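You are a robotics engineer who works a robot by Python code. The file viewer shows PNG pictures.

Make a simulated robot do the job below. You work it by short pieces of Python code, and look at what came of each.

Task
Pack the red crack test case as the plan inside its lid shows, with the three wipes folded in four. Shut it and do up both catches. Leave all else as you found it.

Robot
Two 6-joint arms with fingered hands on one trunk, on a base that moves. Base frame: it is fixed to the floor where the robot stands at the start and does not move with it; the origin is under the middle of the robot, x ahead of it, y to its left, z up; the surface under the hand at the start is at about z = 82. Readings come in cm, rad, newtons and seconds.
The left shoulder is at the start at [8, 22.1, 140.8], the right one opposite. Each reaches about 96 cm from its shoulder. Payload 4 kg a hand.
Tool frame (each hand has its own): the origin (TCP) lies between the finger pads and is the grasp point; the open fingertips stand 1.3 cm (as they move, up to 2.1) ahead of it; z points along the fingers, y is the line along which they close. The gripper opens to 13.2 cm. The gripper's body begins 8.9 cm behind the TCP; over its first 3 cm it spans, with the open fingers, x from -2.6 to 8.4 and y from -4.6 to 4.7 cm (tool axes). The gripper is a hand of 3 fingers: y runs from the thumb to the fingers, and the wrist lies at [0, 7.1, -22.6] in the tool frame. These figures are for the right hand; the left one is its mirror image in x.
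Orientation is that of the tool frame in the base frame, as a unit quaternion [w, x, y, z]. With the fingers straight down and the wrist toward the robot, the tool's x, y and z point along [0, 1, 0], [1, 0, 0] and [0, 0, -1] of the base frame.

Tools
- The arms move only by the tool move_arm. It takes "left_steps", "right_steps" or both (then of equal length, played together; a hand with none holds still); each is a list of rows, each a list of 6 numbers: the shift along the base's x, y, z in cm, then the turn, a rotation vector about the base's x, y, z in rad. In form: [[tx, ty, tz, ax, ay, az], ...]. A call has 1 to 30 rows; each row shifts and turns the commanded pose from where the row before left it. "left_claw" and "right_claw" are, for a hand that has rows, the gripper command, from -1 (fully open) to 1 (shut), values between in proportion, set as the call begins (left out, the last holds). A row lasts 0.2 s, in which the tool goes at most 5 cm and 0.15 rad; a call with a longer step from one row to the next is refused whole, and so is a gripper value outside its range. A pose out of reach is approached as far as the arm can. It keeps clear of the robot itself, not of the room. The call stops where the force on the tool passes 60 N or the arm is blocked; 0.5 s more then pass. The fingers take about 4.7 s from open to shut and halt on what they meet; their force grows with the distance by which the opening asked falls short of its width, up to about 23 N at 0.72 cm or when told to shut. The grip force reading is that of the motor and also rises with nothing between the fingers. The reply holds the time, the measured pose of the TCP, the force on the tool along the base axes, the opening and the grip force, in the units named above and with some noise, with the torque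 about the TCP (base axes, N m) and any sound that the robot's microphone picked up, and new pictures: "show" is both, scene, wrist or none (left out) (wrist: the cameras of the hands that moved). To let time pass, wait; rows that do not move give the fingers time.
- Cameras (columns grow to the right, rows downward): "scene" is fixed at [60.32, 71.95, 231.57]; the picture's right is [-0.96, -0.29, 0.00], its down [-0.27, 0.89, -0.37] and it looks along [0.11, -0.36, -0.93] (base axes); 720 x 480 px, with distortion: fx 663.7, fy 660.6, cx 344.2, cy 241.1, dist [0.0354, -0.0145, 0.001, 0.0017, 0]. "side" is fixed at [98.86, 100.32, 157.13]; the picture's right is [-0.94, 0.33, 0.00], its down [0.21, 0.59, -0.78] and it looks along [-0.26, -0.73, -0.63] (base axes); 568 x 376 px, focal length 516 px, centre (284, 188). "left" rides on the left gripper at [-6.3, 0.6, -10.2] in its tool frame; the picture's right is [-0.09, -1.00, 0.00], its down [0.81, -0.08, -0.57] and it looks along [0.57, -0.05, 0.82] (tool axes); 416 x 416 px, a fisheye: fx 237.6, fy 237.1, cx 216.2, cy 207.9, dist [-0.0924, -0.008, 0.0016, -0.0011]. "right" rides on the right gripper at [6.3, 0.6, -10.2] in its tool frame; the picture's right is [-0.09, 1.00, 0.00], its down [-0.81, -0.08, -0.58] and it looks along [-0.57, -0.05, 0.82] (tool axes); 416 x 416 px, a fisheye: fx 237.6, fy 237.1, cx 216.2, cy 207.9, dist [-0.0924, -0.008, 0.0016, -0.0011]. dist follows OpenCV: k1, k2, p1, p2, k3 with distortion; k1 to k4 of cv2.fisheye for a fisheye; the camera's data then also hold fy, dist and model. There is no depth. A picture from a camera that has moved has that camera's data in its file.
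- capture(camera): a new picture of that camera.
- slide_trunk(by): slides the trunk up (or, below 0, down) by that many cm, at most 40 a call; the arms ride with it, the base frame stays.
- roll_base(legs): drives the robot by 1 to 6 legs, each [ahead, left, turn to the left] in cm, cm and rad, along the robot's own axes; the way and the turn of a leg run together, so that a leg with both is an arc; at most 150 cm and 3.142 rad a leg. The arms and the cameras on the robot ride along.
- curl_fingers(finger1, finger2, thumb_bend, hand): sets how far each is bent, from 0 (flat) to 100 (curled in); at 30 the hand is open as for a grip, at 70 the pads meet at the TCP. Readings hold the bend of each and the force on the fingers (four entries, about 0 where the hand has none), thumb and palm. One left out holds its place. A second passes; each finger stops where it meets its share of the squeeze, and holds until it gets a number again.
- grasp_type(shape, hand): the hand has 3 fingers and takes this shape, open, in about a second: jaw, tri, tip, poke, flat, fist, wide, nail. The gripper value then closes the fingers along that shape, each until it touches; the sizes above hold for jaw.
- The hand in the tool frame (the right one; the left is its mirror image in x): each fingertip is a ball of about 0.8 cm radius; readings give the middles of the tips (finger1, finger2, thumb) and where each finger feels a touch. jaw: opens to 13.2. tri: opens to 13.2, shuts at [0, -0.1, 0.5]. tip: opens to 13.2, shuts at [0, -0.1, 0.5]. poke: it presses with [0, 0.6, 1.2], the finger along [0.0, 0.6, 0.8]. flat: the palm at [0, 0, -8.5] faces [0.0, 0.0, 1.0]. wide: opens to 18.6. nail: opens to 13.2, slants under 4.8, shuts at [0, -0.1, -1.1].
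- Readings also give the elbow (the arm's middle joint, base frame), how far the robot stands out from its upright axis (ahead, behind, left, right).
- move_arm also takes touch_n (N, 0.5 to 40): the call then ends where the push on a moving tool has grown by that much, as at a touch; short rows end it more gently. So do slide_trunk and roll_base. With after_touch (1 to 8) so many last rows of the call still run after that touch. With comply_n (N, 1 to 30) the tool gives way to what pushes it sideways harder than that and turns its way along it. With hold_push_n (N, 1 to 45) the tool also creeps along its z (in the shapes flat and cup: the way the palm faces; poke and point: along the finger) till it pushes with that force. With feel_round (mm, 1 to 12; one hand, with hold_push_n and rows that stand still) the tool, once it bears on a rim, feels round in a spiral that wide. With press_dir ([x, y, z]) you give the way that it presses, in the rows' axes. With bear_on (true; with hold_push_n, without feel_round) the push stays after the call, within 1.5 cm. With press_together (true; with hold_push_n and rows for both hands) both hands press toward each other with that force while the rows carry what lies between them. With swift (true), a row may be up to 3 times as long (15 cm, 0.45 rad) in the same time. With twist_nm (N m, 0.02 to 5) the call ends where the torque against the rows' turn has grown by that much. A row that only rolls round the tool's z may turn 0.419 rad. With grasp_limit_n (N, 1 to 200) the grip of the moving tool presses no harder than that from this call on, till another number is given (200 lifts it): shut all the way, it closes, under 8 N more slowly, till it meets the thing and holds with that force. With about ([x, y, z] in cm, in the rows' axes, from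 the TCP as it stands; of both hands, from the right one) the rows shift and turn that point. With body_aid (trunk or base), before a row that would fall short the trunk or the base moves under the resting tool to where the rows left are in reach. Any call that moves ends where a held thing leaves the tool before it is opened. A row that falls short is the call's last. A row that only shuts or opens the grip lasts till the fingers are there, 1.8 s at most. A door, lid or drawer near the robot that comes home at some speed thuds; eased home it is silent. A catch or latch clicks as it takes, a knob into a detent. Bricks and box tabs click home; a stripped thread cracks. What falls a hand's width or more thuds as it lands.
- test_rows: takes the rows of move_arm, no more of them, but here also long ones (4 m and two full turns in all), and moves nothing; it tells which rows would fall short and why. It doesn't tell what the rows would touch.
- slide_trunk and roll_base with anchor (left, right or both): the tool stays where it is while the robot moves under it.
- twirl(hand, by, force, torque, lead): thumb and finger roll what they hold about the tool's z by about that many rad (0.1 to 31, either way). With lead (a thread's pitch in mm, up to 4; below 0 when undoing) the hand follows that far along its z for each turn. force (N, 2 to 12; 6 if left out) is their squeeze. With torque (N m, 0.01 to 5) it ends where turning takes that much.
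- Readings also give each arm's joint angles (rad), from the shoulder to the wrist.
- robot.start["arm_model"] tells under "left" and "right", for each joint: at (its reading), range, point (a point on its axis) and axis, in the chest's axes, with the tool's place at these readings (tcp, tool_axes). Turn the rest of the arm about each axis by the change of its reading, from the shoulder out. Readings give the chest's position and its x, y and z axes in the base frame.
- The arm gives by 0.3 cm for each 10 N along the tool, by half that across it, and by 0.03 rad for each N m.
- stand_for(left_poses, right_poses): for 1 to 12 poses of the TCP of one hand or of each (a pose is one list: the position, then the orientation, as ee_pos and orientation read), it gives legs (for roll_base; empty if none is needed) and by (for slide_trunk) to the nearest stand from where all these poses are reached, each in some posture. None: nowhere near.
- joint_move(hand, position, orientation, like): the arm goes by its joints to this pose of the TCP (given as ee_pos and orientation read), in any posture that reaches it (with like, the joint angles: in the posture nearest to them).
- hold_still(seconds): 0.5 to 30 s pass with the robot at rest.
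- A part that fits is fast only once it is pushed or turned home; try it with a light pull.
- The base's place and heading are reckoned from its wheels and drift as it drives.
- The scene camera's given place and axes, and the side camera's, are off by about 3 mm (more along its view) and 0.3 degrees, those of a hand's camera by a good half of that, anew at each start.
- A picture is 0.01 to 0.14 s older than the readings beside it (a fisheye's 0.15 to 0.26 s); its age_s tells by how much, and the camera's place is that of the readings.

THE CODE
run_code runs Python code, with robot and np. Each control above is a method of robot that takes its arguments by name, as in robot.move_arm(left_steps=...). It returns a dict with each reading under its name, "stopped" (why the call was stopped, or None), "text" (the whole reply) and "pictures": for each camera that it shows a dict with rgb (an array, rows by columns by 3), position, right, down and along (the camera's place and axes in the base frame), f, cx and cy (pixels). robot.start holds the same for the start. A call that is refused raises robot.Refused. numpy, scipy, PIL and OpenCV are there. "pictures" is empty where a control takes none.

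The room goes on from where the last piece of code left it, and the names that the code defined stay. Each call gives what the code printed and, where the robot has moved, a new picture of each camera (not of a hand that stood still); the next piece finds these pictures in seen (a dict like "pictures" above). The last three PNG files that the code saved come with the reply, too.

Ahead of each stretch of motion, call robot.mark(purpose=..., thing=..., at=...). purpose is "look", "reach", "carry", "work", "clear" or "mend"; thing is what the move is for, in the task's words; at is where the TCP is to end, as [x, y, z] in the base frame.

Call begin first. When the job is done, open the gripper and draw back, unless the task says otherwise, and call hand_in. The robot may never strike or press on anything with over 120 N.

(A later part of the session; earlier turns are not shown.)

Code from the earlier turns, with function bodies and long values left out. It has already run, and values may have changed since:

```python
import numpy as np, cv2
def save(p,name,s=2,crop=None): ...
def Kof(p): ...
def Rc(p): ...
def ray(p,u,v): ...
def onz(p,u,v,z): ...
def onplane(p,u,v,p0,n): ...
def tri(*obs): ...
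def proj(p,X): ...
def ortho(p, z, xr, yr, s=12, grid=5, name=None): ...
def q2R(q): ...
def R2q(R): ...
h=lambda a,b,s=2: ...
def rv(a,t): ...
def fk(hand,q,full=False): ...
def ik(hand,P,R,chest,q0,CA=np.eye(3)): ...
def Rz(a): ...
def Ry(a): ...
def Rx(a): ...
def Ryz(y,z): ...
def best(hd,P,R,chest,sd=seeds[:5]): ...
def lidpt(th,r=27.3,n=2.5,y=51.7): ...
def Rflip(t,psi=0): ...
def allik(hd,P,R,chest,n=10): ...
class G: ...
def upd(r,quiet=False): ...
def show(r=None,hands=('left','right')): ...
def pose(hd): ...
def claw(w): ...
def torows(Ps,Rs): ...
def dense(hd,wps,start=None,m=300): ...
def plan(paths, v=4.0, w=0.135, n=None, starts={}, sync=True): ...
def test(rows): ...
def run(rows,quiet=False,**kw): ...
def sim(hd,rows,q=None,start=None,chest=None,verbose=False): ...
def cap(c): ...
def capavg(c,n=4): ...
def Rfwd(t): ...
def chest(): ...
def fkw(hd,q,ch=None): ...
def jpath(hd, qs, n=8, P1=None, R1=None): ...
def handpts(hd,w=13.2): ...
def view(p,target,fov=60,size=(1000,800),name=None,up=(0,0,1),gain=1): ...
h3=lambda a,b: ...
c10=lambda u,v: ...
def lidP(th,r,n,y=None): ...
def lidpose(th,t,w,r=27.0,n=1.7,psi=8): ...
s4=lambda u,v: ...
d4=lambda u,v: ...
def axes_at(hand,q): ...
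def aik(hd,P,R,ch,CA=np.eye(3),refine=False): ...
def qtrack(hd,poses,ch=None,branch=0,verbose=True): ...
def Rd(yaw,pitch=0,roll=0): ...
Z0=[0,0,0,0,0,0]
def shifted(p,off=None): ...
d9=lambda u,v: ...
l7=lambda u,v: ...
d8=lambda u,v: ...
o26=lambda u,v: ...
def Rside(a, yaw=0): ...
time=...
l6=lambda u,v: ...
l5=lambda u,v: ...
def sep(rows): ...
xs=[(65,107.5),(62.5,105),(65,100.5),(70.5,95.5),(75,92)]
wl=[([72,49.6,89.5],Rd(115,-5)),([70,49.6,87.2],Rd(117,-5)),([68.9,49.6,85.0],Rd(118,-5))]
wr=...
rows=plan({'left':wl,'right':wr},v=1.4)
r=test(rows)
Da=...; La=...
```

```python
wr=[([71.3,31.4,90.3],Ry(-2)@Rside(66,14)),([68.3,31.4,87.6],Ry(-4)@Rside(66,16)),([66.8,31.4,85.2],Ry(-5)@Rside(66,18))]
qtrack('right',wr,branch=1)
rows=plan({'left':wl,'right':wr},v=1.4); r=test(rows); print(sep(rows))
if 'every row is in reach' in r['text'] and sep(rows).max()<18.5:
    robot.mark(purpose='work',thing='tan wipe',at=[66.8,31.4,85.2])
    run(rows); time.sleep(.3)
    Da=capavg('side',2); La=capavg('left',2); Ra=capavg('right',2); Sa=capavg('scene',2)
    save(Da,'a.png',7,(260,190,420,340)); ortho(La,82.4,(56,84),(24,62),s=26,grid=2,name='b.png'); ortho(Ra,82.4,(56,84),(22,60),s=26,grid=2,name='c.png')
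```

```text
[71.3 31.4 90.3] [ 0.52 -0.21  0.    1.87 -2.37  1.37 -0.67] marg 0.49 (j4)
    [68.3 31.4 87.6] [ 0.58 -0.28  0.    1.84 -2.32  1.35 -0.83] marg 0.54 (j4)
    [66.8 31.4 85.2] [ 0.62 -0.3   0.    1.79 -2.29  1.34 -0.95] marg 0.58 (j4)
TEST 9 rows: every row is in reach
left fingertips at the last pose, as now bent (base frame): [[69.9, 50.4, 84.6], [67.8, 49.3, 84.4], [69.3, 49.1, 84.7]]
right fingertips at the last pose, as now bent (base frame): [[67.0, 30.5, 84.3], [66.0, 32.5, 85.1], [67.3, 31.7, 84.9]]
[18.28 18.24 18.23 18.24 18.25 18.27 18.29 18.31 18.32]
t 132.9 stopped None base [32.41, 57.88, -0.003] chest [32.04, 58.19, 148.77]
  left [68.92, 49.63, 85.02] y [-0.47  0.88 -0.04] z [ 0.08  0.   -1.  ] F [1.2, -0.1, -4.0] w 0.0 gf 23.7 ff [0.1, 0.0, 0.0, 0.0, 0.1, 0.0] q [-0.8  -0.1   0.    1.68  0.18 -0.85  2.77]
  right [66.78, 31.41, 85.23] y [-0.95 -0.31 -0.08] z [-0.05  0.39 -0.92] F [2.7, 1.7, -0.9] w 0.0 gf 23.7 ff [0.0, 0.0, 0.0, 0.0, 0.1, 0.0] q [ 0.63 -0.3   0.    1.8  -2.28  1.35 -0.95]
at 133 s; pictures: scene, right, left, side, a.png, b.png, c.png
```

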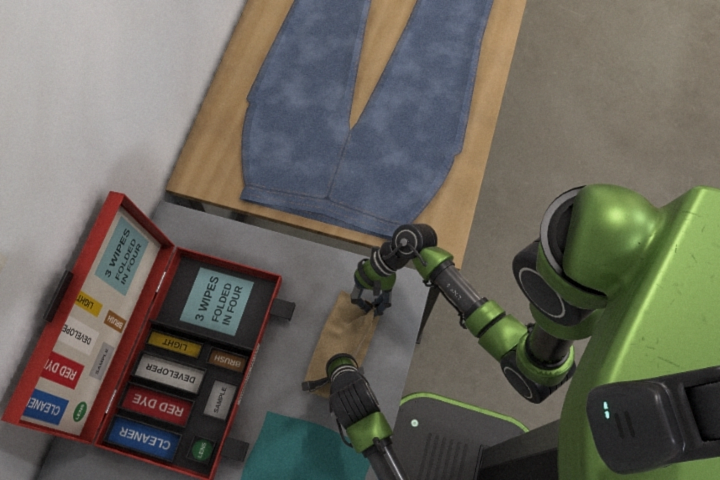

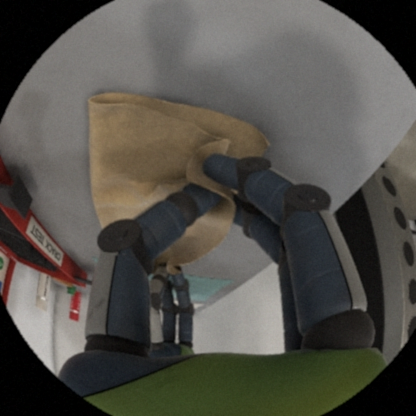

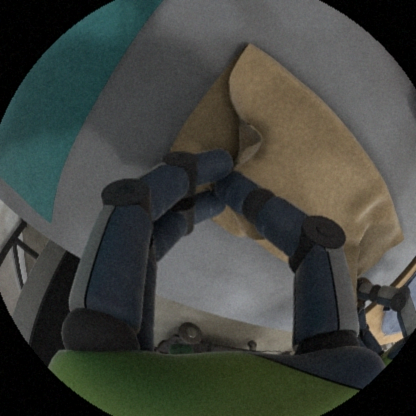

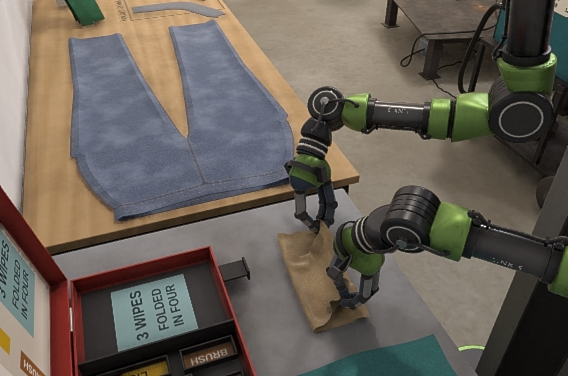

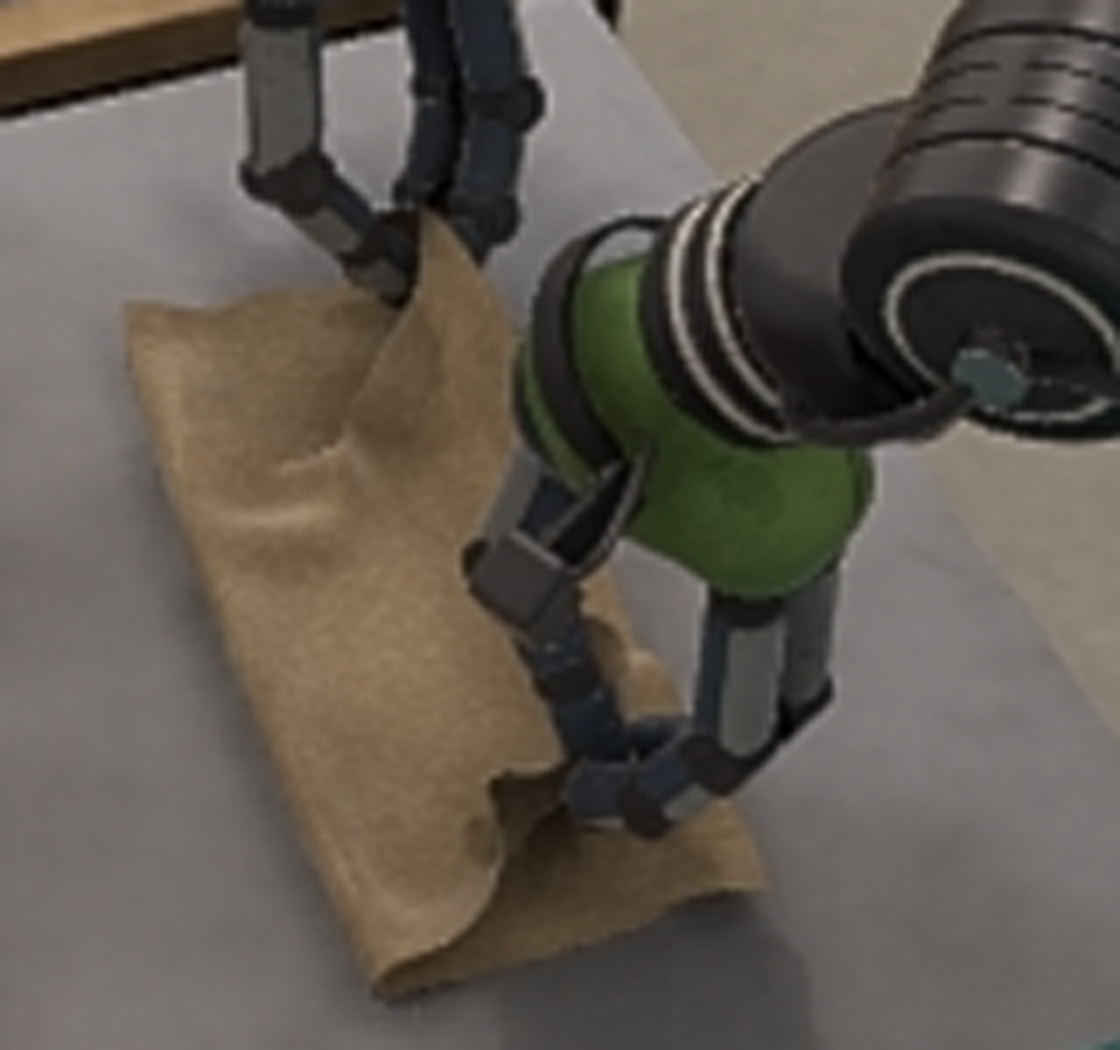

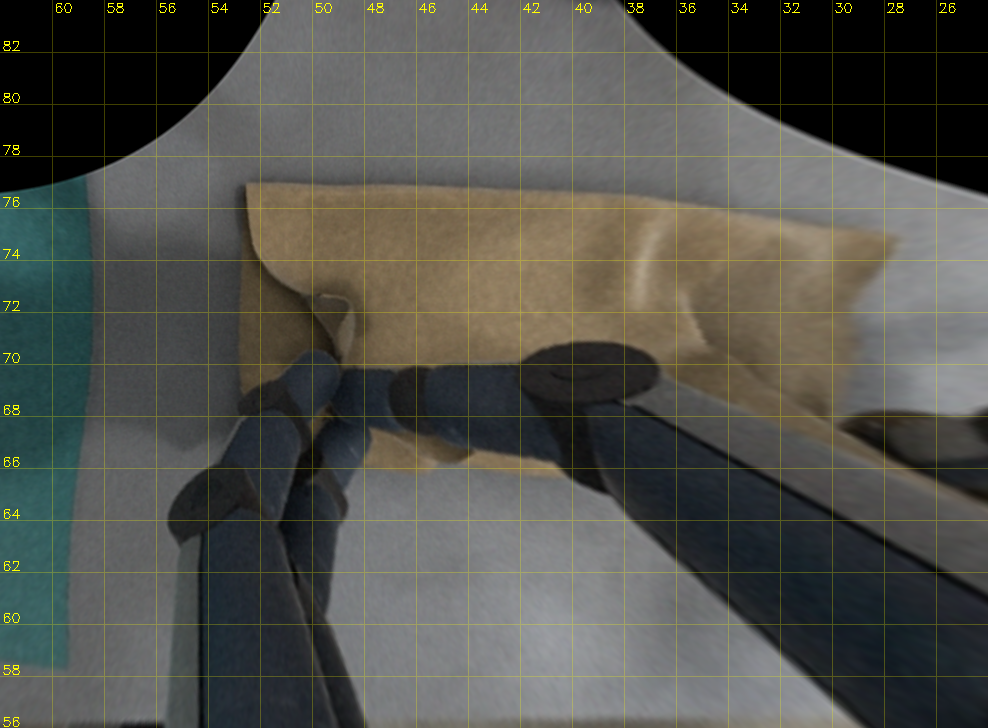

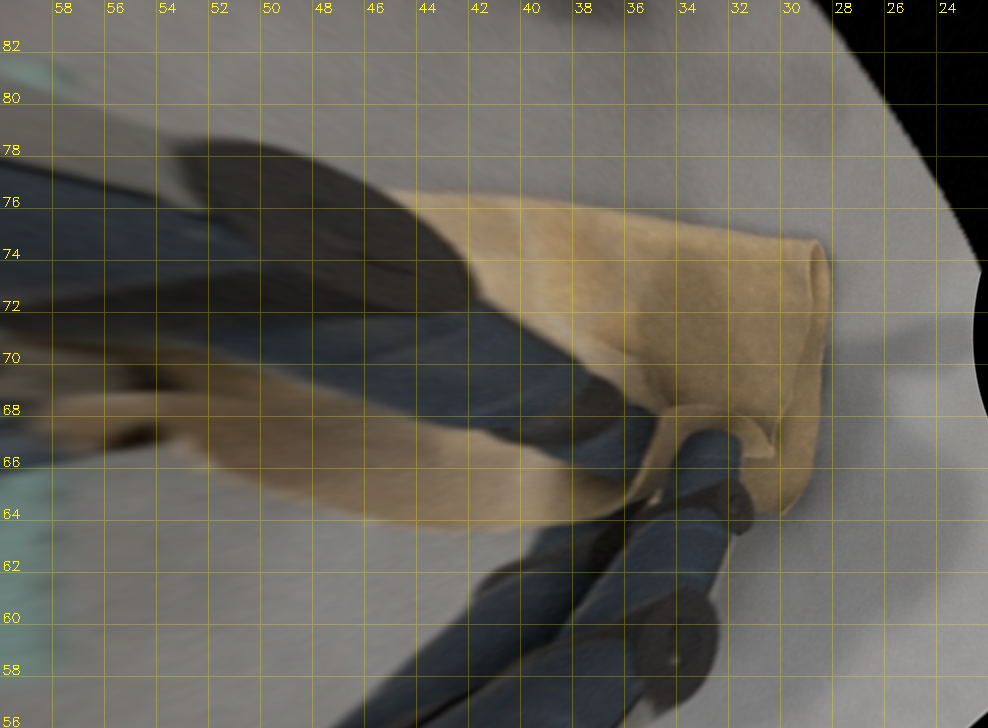

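```python
Pl,Rl=pose('left'); Pr,Rr=pose('right')
robot.mark(purpose='clear',thing='tan wipe',at=[69,27,93])
upd(robot.move_arm(left_steps=[Z0]*2+[[0,0,.2,0,0,0]]*3,right_steps=[Z0]*2+[[0,0,.2,0,0,0]]*3,left_claw=claw(3.0),right_claw=claw(3.0)),True)
wl=[(Pl+[0,.5,4],None),([69,58,95],Rd(105,-3))]
wr=[(Pr+[0,-1.2,4],None),([69.5,28,93],Rd(-125,0))]
qtrack('right',wr[1:],branch=1)
rows=plan({'left':wl,'right':wr},v=2.5); r=test(rows)
if 'every row is in reach' in r['text']:
    run(rows)
    Da=capavg('side',2); La=capavg('left',2); Ra=capavg('right',2); Sa=capavg('scene',2)
    save(Da,'a.png',8,(260,200,410,340)); ortho(La,82.4,(56,84),(24,62),s=26,grid=2,name='b.png'); ortho(Ra,82.4,(56,84),(22,60),s=26,grid=2,name='c.png')
```

```text
[69.5 28.  93. ] [ 0.49 -0.23  0.    2.03 -2.45  1.67 -1.33] marg 0.34 (j5)
TEST 9 rows: every row is in reach
left fingertips at the last pose, as now bent (base frame): [[69.6, 60.6, 94.5], [67.3, 59.9, 94.4], [69.7, 55.7, 94.7]]
right fingertips at the last pose, as now bent (base frame): [[69.2, 25.5, 92.5], [67.3, 26.8, 92.5], [70.9, 30.0, 92.6]]
t 137.3 stopped None base [32.41, 57.88, -0.003] chest [32.06, 58.21, 148.76]
  left [69.03, 58.03, 95.04] y [-0.26  0.97 -0.02] z [ 0.06 -0.   -1.  ] F [0.5, -1.2, -4.2] w 3.04 gf 0.0 ff [0.1, 0.0, 0.0, 0.1, 0.1, 0.1] q [-0.54 -0.2   0.    2.06  0.46 -1.31  2.36]
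  right [69.58, 28.06, 93.06] y [-0.57 -0.82 -0.  ] z [ 0.  0. -1.] F [2.2, 1.5, -1.2] w 3.04 gf 0.1 ff [0.1, 0.0, 0.0, 0.1, 0.0, 0.0] q [ 0.5  -0.24  0.    2.04 -2.44  1.68 -1.34]
at 137 s; pictures: scene, right, left, side, a.png, b.png, c.png
```

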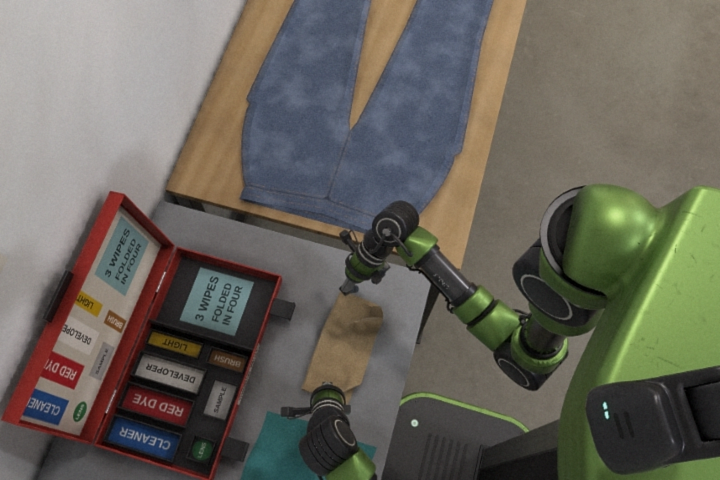

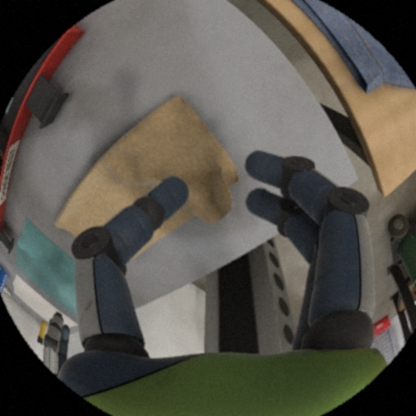

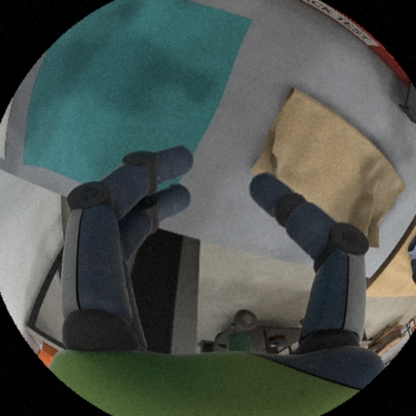

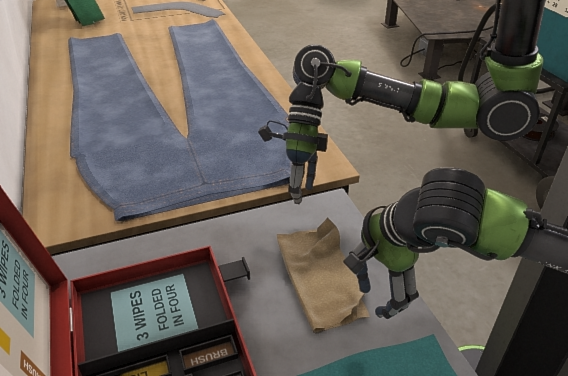

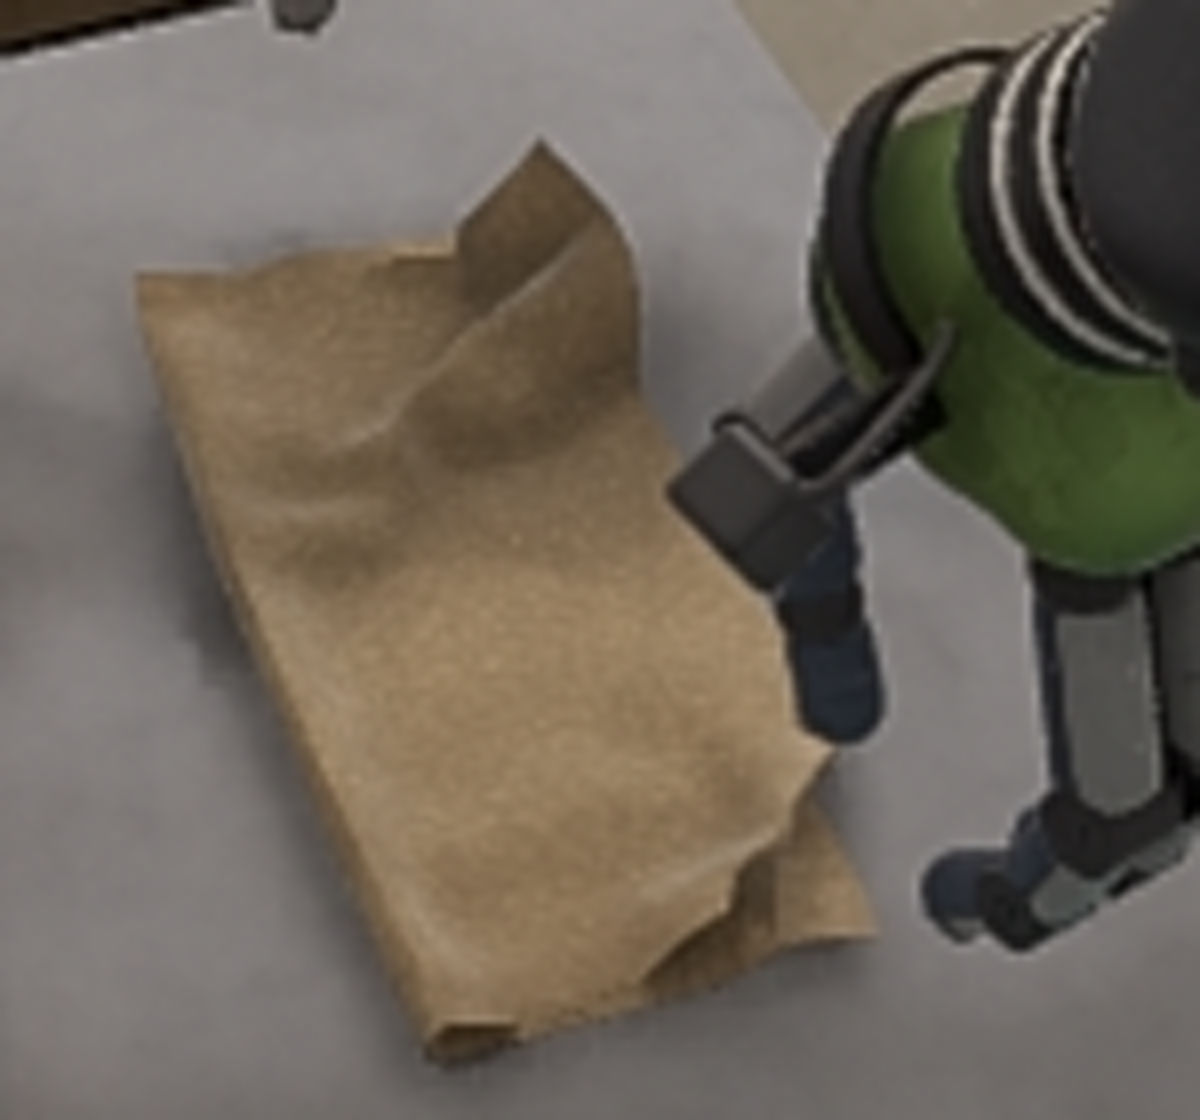

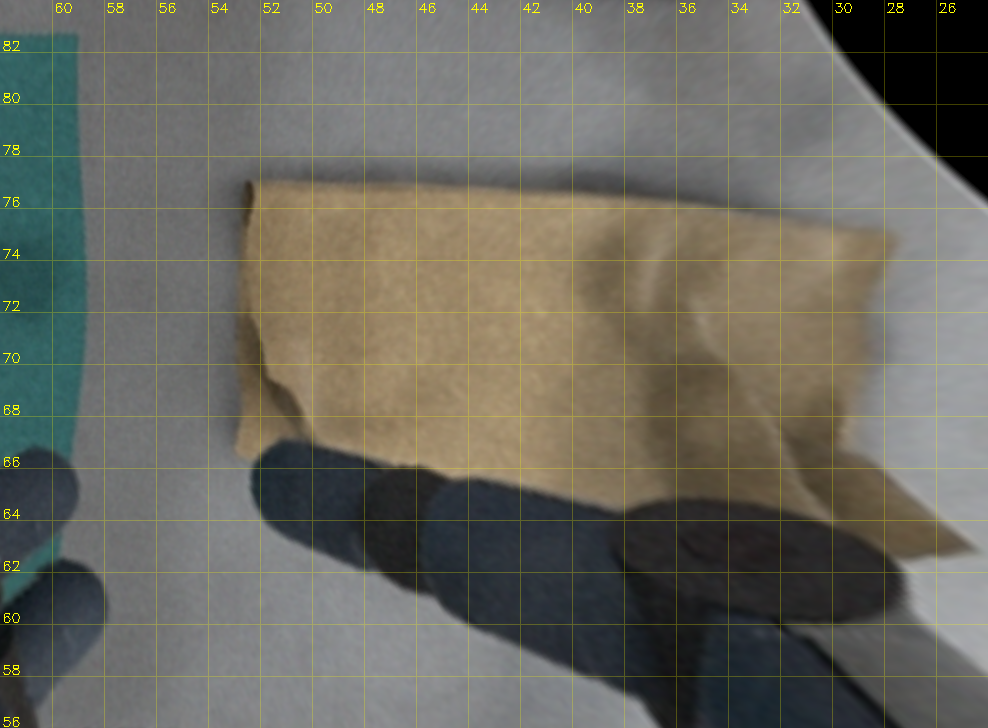

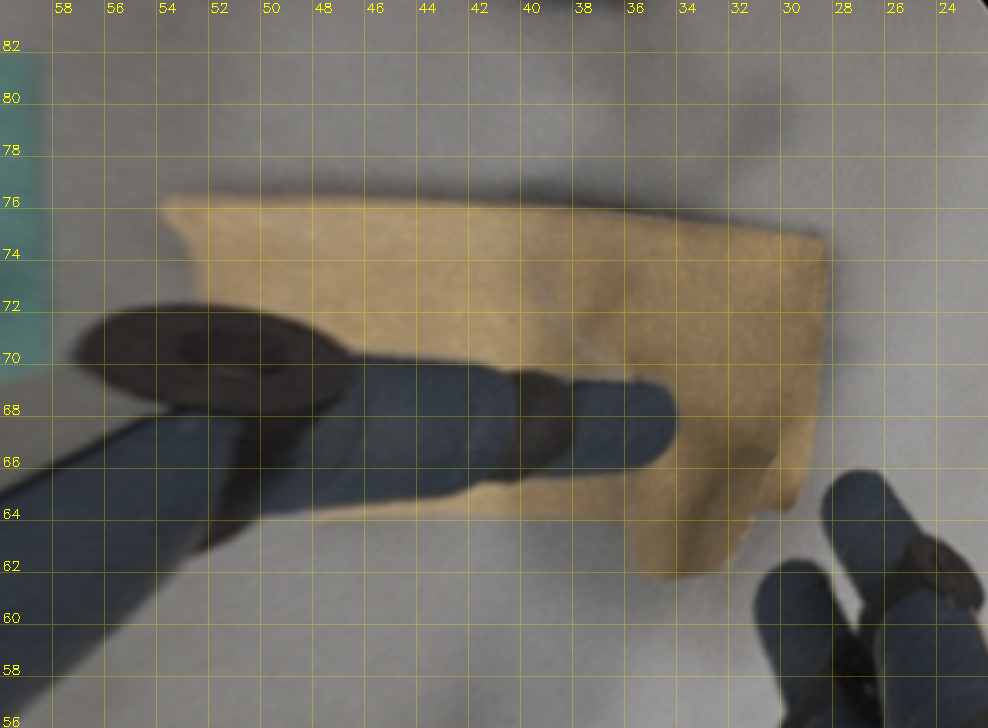

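```python
T=np.array([70.3,31.5,83.8])
wr=[(T+[0,-.3,3.5],Rd(-98)),(T,Rd(-94))]
rows=plan({'right':wr},v=2.5)
robot.mark(purpose='reach',thing='tan wipe',at=list(T))
run(rows,right_claw=claw(3.6),quiet=True)
r=upd(robot.move_arm(right_steps=[Z0]*5,hold_push_n=5))
Ra=cap('right'); save(Ra,'a.png',2.5)
robot.mark(purpose='work',thing='tan wipe',at=list(T))
r=upd(robot.move_arm(right_steps=[Z0]*3,hold_push_n=5,right_claw=1)); print(r['right_fingertips'])
Ra=cap('right'); save(Ra,'b.png',2.5); save(cap('side'),'c.png',8,(260,200,410,340))
```

```text
t 140.6 stopped None base [32.41, 57.88, -0.003] chest [31.98, 58.26, 148.78]
  left [68.99, 58.04, 95.03] y [-0.26  0.97 -0.02] z [ 0.06 -0.   -1.  ] F [0.7, -1.0, -4.0] w 3.04 gf 0.1 ff [0.0, 0.0, 0.1, 0.0, 0.0, 0.0] q [-0.54 -0.2   0.    2.06  0.46 -1.31  2.36]
  right [70.25, 31.51, 83.47] y [-0.07 -1.    0.  ] z [-0. -0. -1.] F [1.4, 1.2, 8.2] w 3.64 gf 0.0 ff [0.0, 0.1, 0.0, 0.0, 0.1, 0.0] q [ 0.37 -0.15  0.    1.69 -2.47  1.73 -1.83]
t 143.6 stopped None base [32.41, 57.88, -0.003] chest [32.02, 58.24, 148.77]
  left [69.02, 58.04, 95.04] y [-0.26  0.97 -0.02] z [ 0.06 -0.   -1.  ] F [0.5, -0.9, -3.8] w 3.04 gf 0.1 ff [0.0, 0.0, 0.0, 0.0, 0.0, 0.0] q [-0.54 -0.2   0.    2.06  0.46 -1.31  2.36]
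  right [70.3, 31.49, 83.49] y [-0.07 -1.    0.  ] z [-0. -0. -1.] F [2.7, 1.1, 5.3] w 0.0 gf 22.6 ff [0.0, 0.1, 0.0, 0.0, 0.0, 0.0] q [ 0.37 -0.15  0.    1.69 -2.47  1.73 -1.83]
[[1.18, 0.33, 0.48], [-1.23, 0.26, 0.44], [-0.06, -0.83, 0.28]]
at 144 s; pictures: scene, right, side, a.png, b.png, c.png
```

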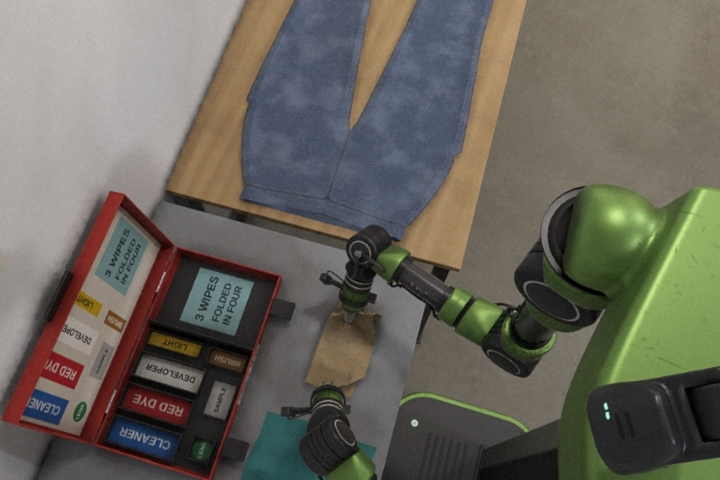

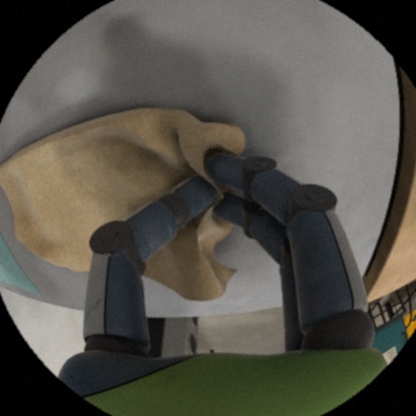

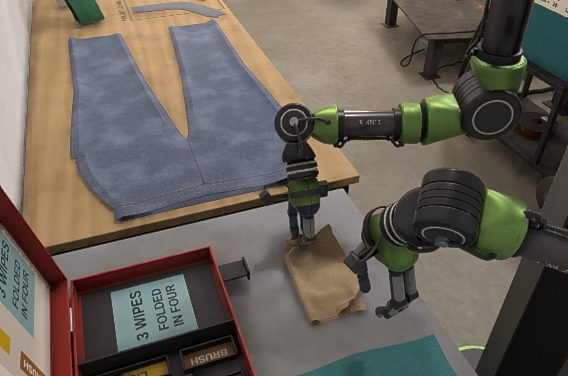

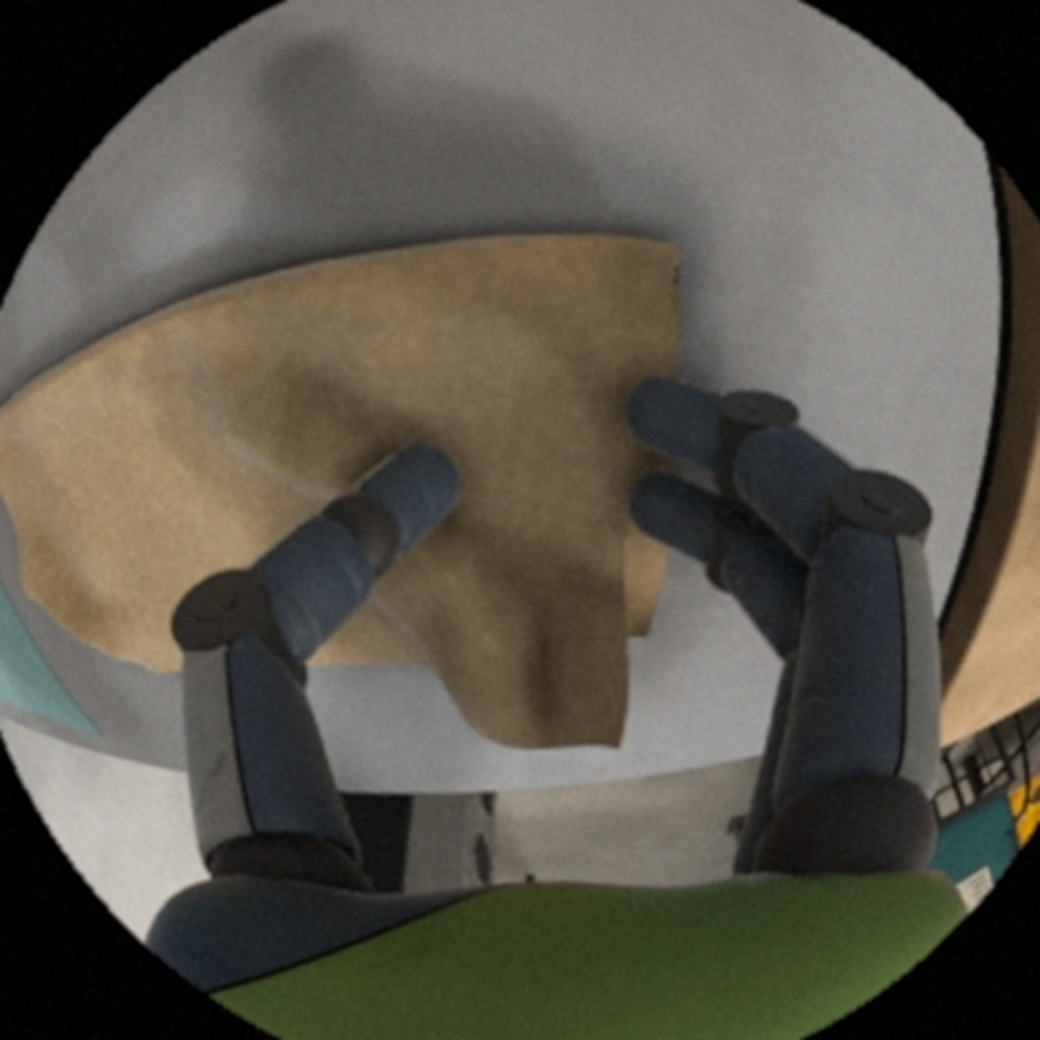

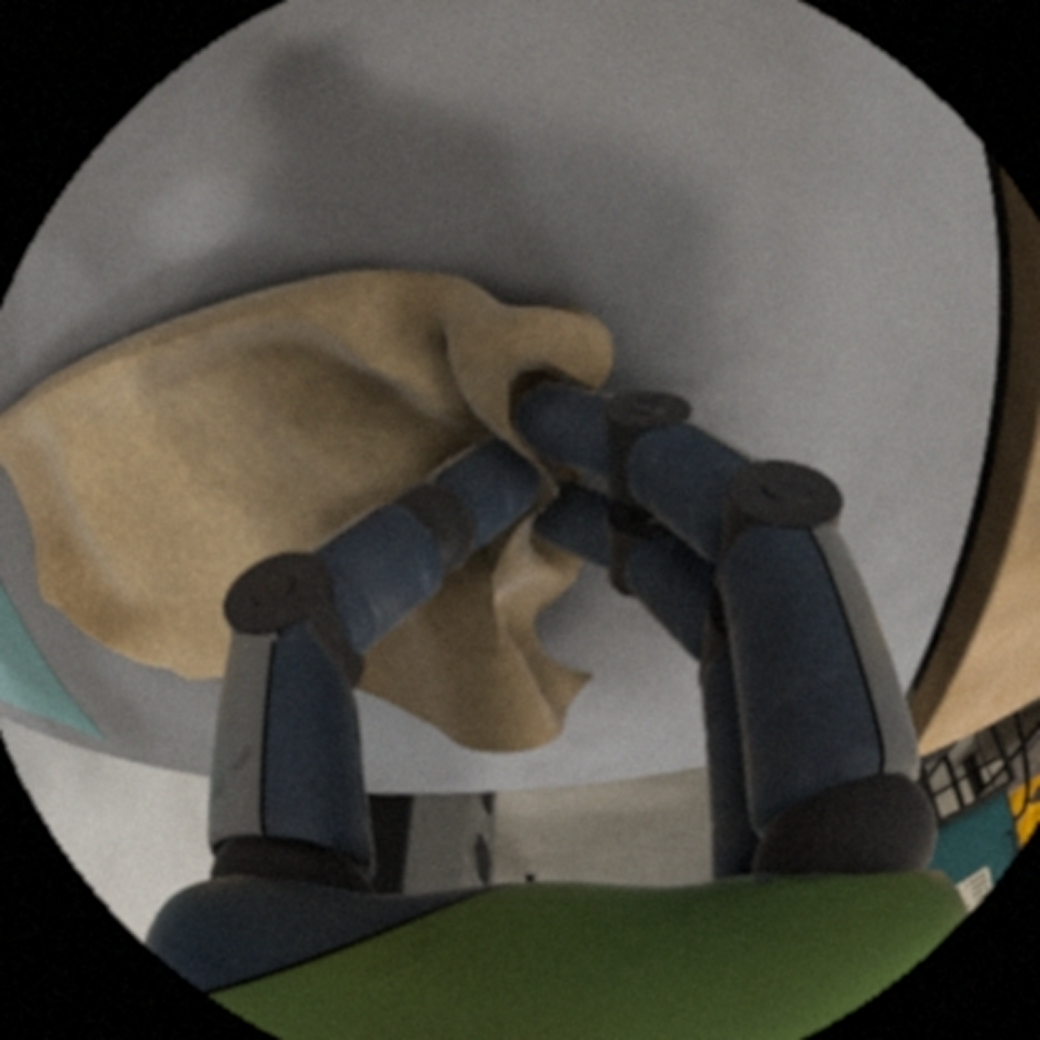

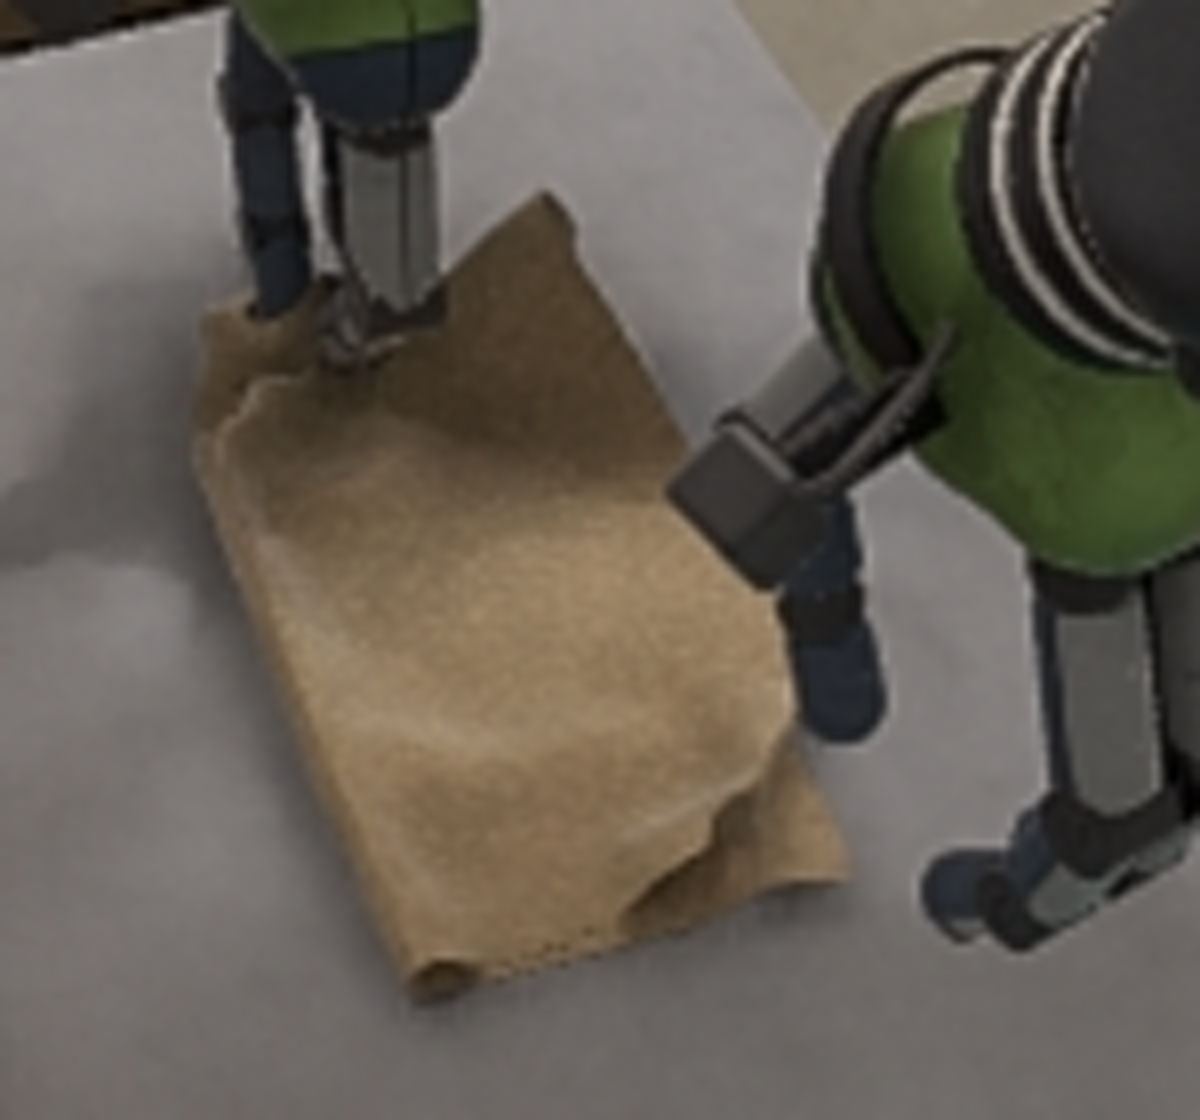

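```python
for cz in (148.8,143):
  print(cz)
  qtrack('right',[([72,36,92],Rd(-94)),([78,38,103],Rd(-93,-3)),([88,36,110],Rd(-92,-3)),([101,33.5,109],Rd(-91,-2)),([101,33.5,105],Rd(-91,-2)),([101,37,100],Rd(-91,-2)),([101,44,93],Rd(-91,-3)),([101,39,89],Rd(-91,-6)),([101,35.5,85.8],Rd(-91,-10)),([101,35.5,85.8],Rd(-91,-3))],[32.05,58.25,cz],branch=1)
```

```text
148.8
    [72 36 92] [ 0.22 -0.14  0.    1.92 -2.43  1.83 -1.55] marg 0.18 (j5)
    [ 78  38 103] [ 0.14  0.05  0.    2.04 -2.36  1.98 -1.31] marg 0.03 (j5)
    [ 88  36 110] [ 0.15  0.39  0.    1.81 -2.32  2.07 -1.25] marg -0.06 (j5)
    [101.   33.5 109. ] [ 0.16  0.73  0.    1.18 -2.4   1.9  -1.47] marg 0.11 (j5)
    [101.   33.5 105. ] [ 0.16  0.71  0.    1.11 -2.42  1.82 -1.54] marg 0.18 (j5)
    [101  37 100] [ 0.1   0.68  0.    1.01 -2.44  1.69 -1.58] marg 0.31 (j5)
    [101  44  93] [-0.02  0.67  0.    0.82 -2.44  1.45 -1.63] marg 0.42 (j4)
    [101  39  89] [ 0.07  0.67  0.    0.69 -2.42  1.37 -1.81] marg 0.44 (j4)
    [101.   35.5  85.8] [ 0.13  0.68  0.    0.57 -2.39  1.28 -1.98] marg 0.32 (j3)
    [101.   35.5  85.8] OUT OF REACH
143
    [72 36 92] [ 0.22 -0.11  0.    2.06 -2.39  1.95 -1.43] marg 0.05 (j5)
    [ 78  38 103] [ 0.14  0.13  0.    2.14 -2.3   2.1  -1.17] marg -0.09 (j5)
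    [ 88  36 110] [ 0.15  0.47  0.    1.87 -2.25  2.16 -1.12] marg -0.16 (j5)
    [101.   33.5 109. ] [ 0.16  0.78  0.    1.26 -2.37  1.99 -1.37] marg 0.02 (j5)
    [101.   33.5 105. ] [ 0.16  0.75  0.    1.21 -2.39  1.93 -1.44] marg 0.08 (j5)
    [101  37 100] [ 0.1   0.7   0.    1.15 -2.42  1.81 -1.47] marg 0.20 (j5)
    [101  44  93] [-0.02  0.65  0.    1.02 -2.45  1.59 -1.51] marg 0.41 (j5)
    [101  39  89] [ 0.07  0.62  0.    0.96 -2.44  1.53 -1.67] marg 0.42 (j4)
    [101.   35.5  85.8] [ 0.13  0.59  0.    0.91 -2.42  1.46 -1.82] marg 0.44 (j4)
    [101.   35.5  85.8] [ 0.12  0.71  0.    0.7  -2.44  1.48 -1.79] marg 0.42 (j4)
at 144 s; pictures: none, as the robot has not moved
```

```python
P,R=pose('right')
wr=[(P+[0,.8,2.5],Rd(-94)),([71.5,38,94],Rd(-98,-3)),([76,41,104],Rd(-104,-7)),([87,38,111],Rd(-104,-8)),([100.5,34.5,110.5],Rd(-93,-3))]
qtrack('right',wr,branch=1)
rows=plan({'right':wr},v=2.6); r=test(rows)
if 'every row is in reach' in r['text']:
    robot.mark(purpose='carry',thing='tan wipe',at=[100.5,34.5,110.5])
    run(rows); time.sleep(2); print(G.last['right_fingertips'])
    Da=cap('side'); Ra=cap('right'); Sa=cap('scene')
    save(Da,'a.png',5,(40,130,260,376)); save(Ra,'b.png',3); save(Sa,'c.png',6,(130,200,310,370))
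```

```text
[70.3 32.3 86. ] [ 0.34 -0.16  0.    1.76 -2.46  1.77 -1.76] marg 0.24 (j5)
    [71.5 38.  94. ] [ 0.17 -0.2   0.    2.03 -2.42  1.75 -1.45] marg 0.26 (j5)
    [ 76  41 104] [ 0.06 -0.07  0.    2.2  -2.43  1.79 -1.14] marg 0.22 (j5)
    [ 87  38 111] [ 0.11  0.29  0.    1.98 -2.38  1.91 -1.09] marg 0.10 (j5)
    [100.5  34.5 110.5] [ 0.14  0.71  0.    1.27 -2.39  1.9  -1.4 ] marg 0.11 (j5)
TEST 23 rows: every row is in reach
right fingertips at the last pose, as now bent (base frame): [[101.7, 34.0, 109.8], [99.3, 34.1, 109.7], [100.5, 35.4, 109.9]]
t 149.2 stopped None base [32.41, 57.88, -0.003] chest [32.24, 58.2, 148.76]
  left [69.01, 58.01, 95.04] y [-0.26  0.97 -0.02] z [ 0.06 -0.   -1.  ] F [0.6, -0.3, -3.8] w 3.04 gf 0.1 ff [0.0, 0.0, 0.0, 0.0, 0.0, 0.0] q [-0.54 -0.2   0.    2.07  0.46 -1.3   2.36]
  right [100.41, 34.45, 110.25] y [-0.05 -1.   -0.  ] z [ 0.05  0.   -1.  ] F [2.4, 1.8, -1.5] w 0.0 gf 23.2 ff [0.0, 0.0, 0.0, 0.0, 0.0, 0.0] q [ 0.15  0.68  0.    1.32 -2.39  1.91 -1.39]
[[1.15, 0.31, 0.49], [-1.23, 0.26, 0.44], [-0.06, -0.83, 0.28]]
at 152 s; pictures: scene, right, side, a.png, b.png, c.png
```

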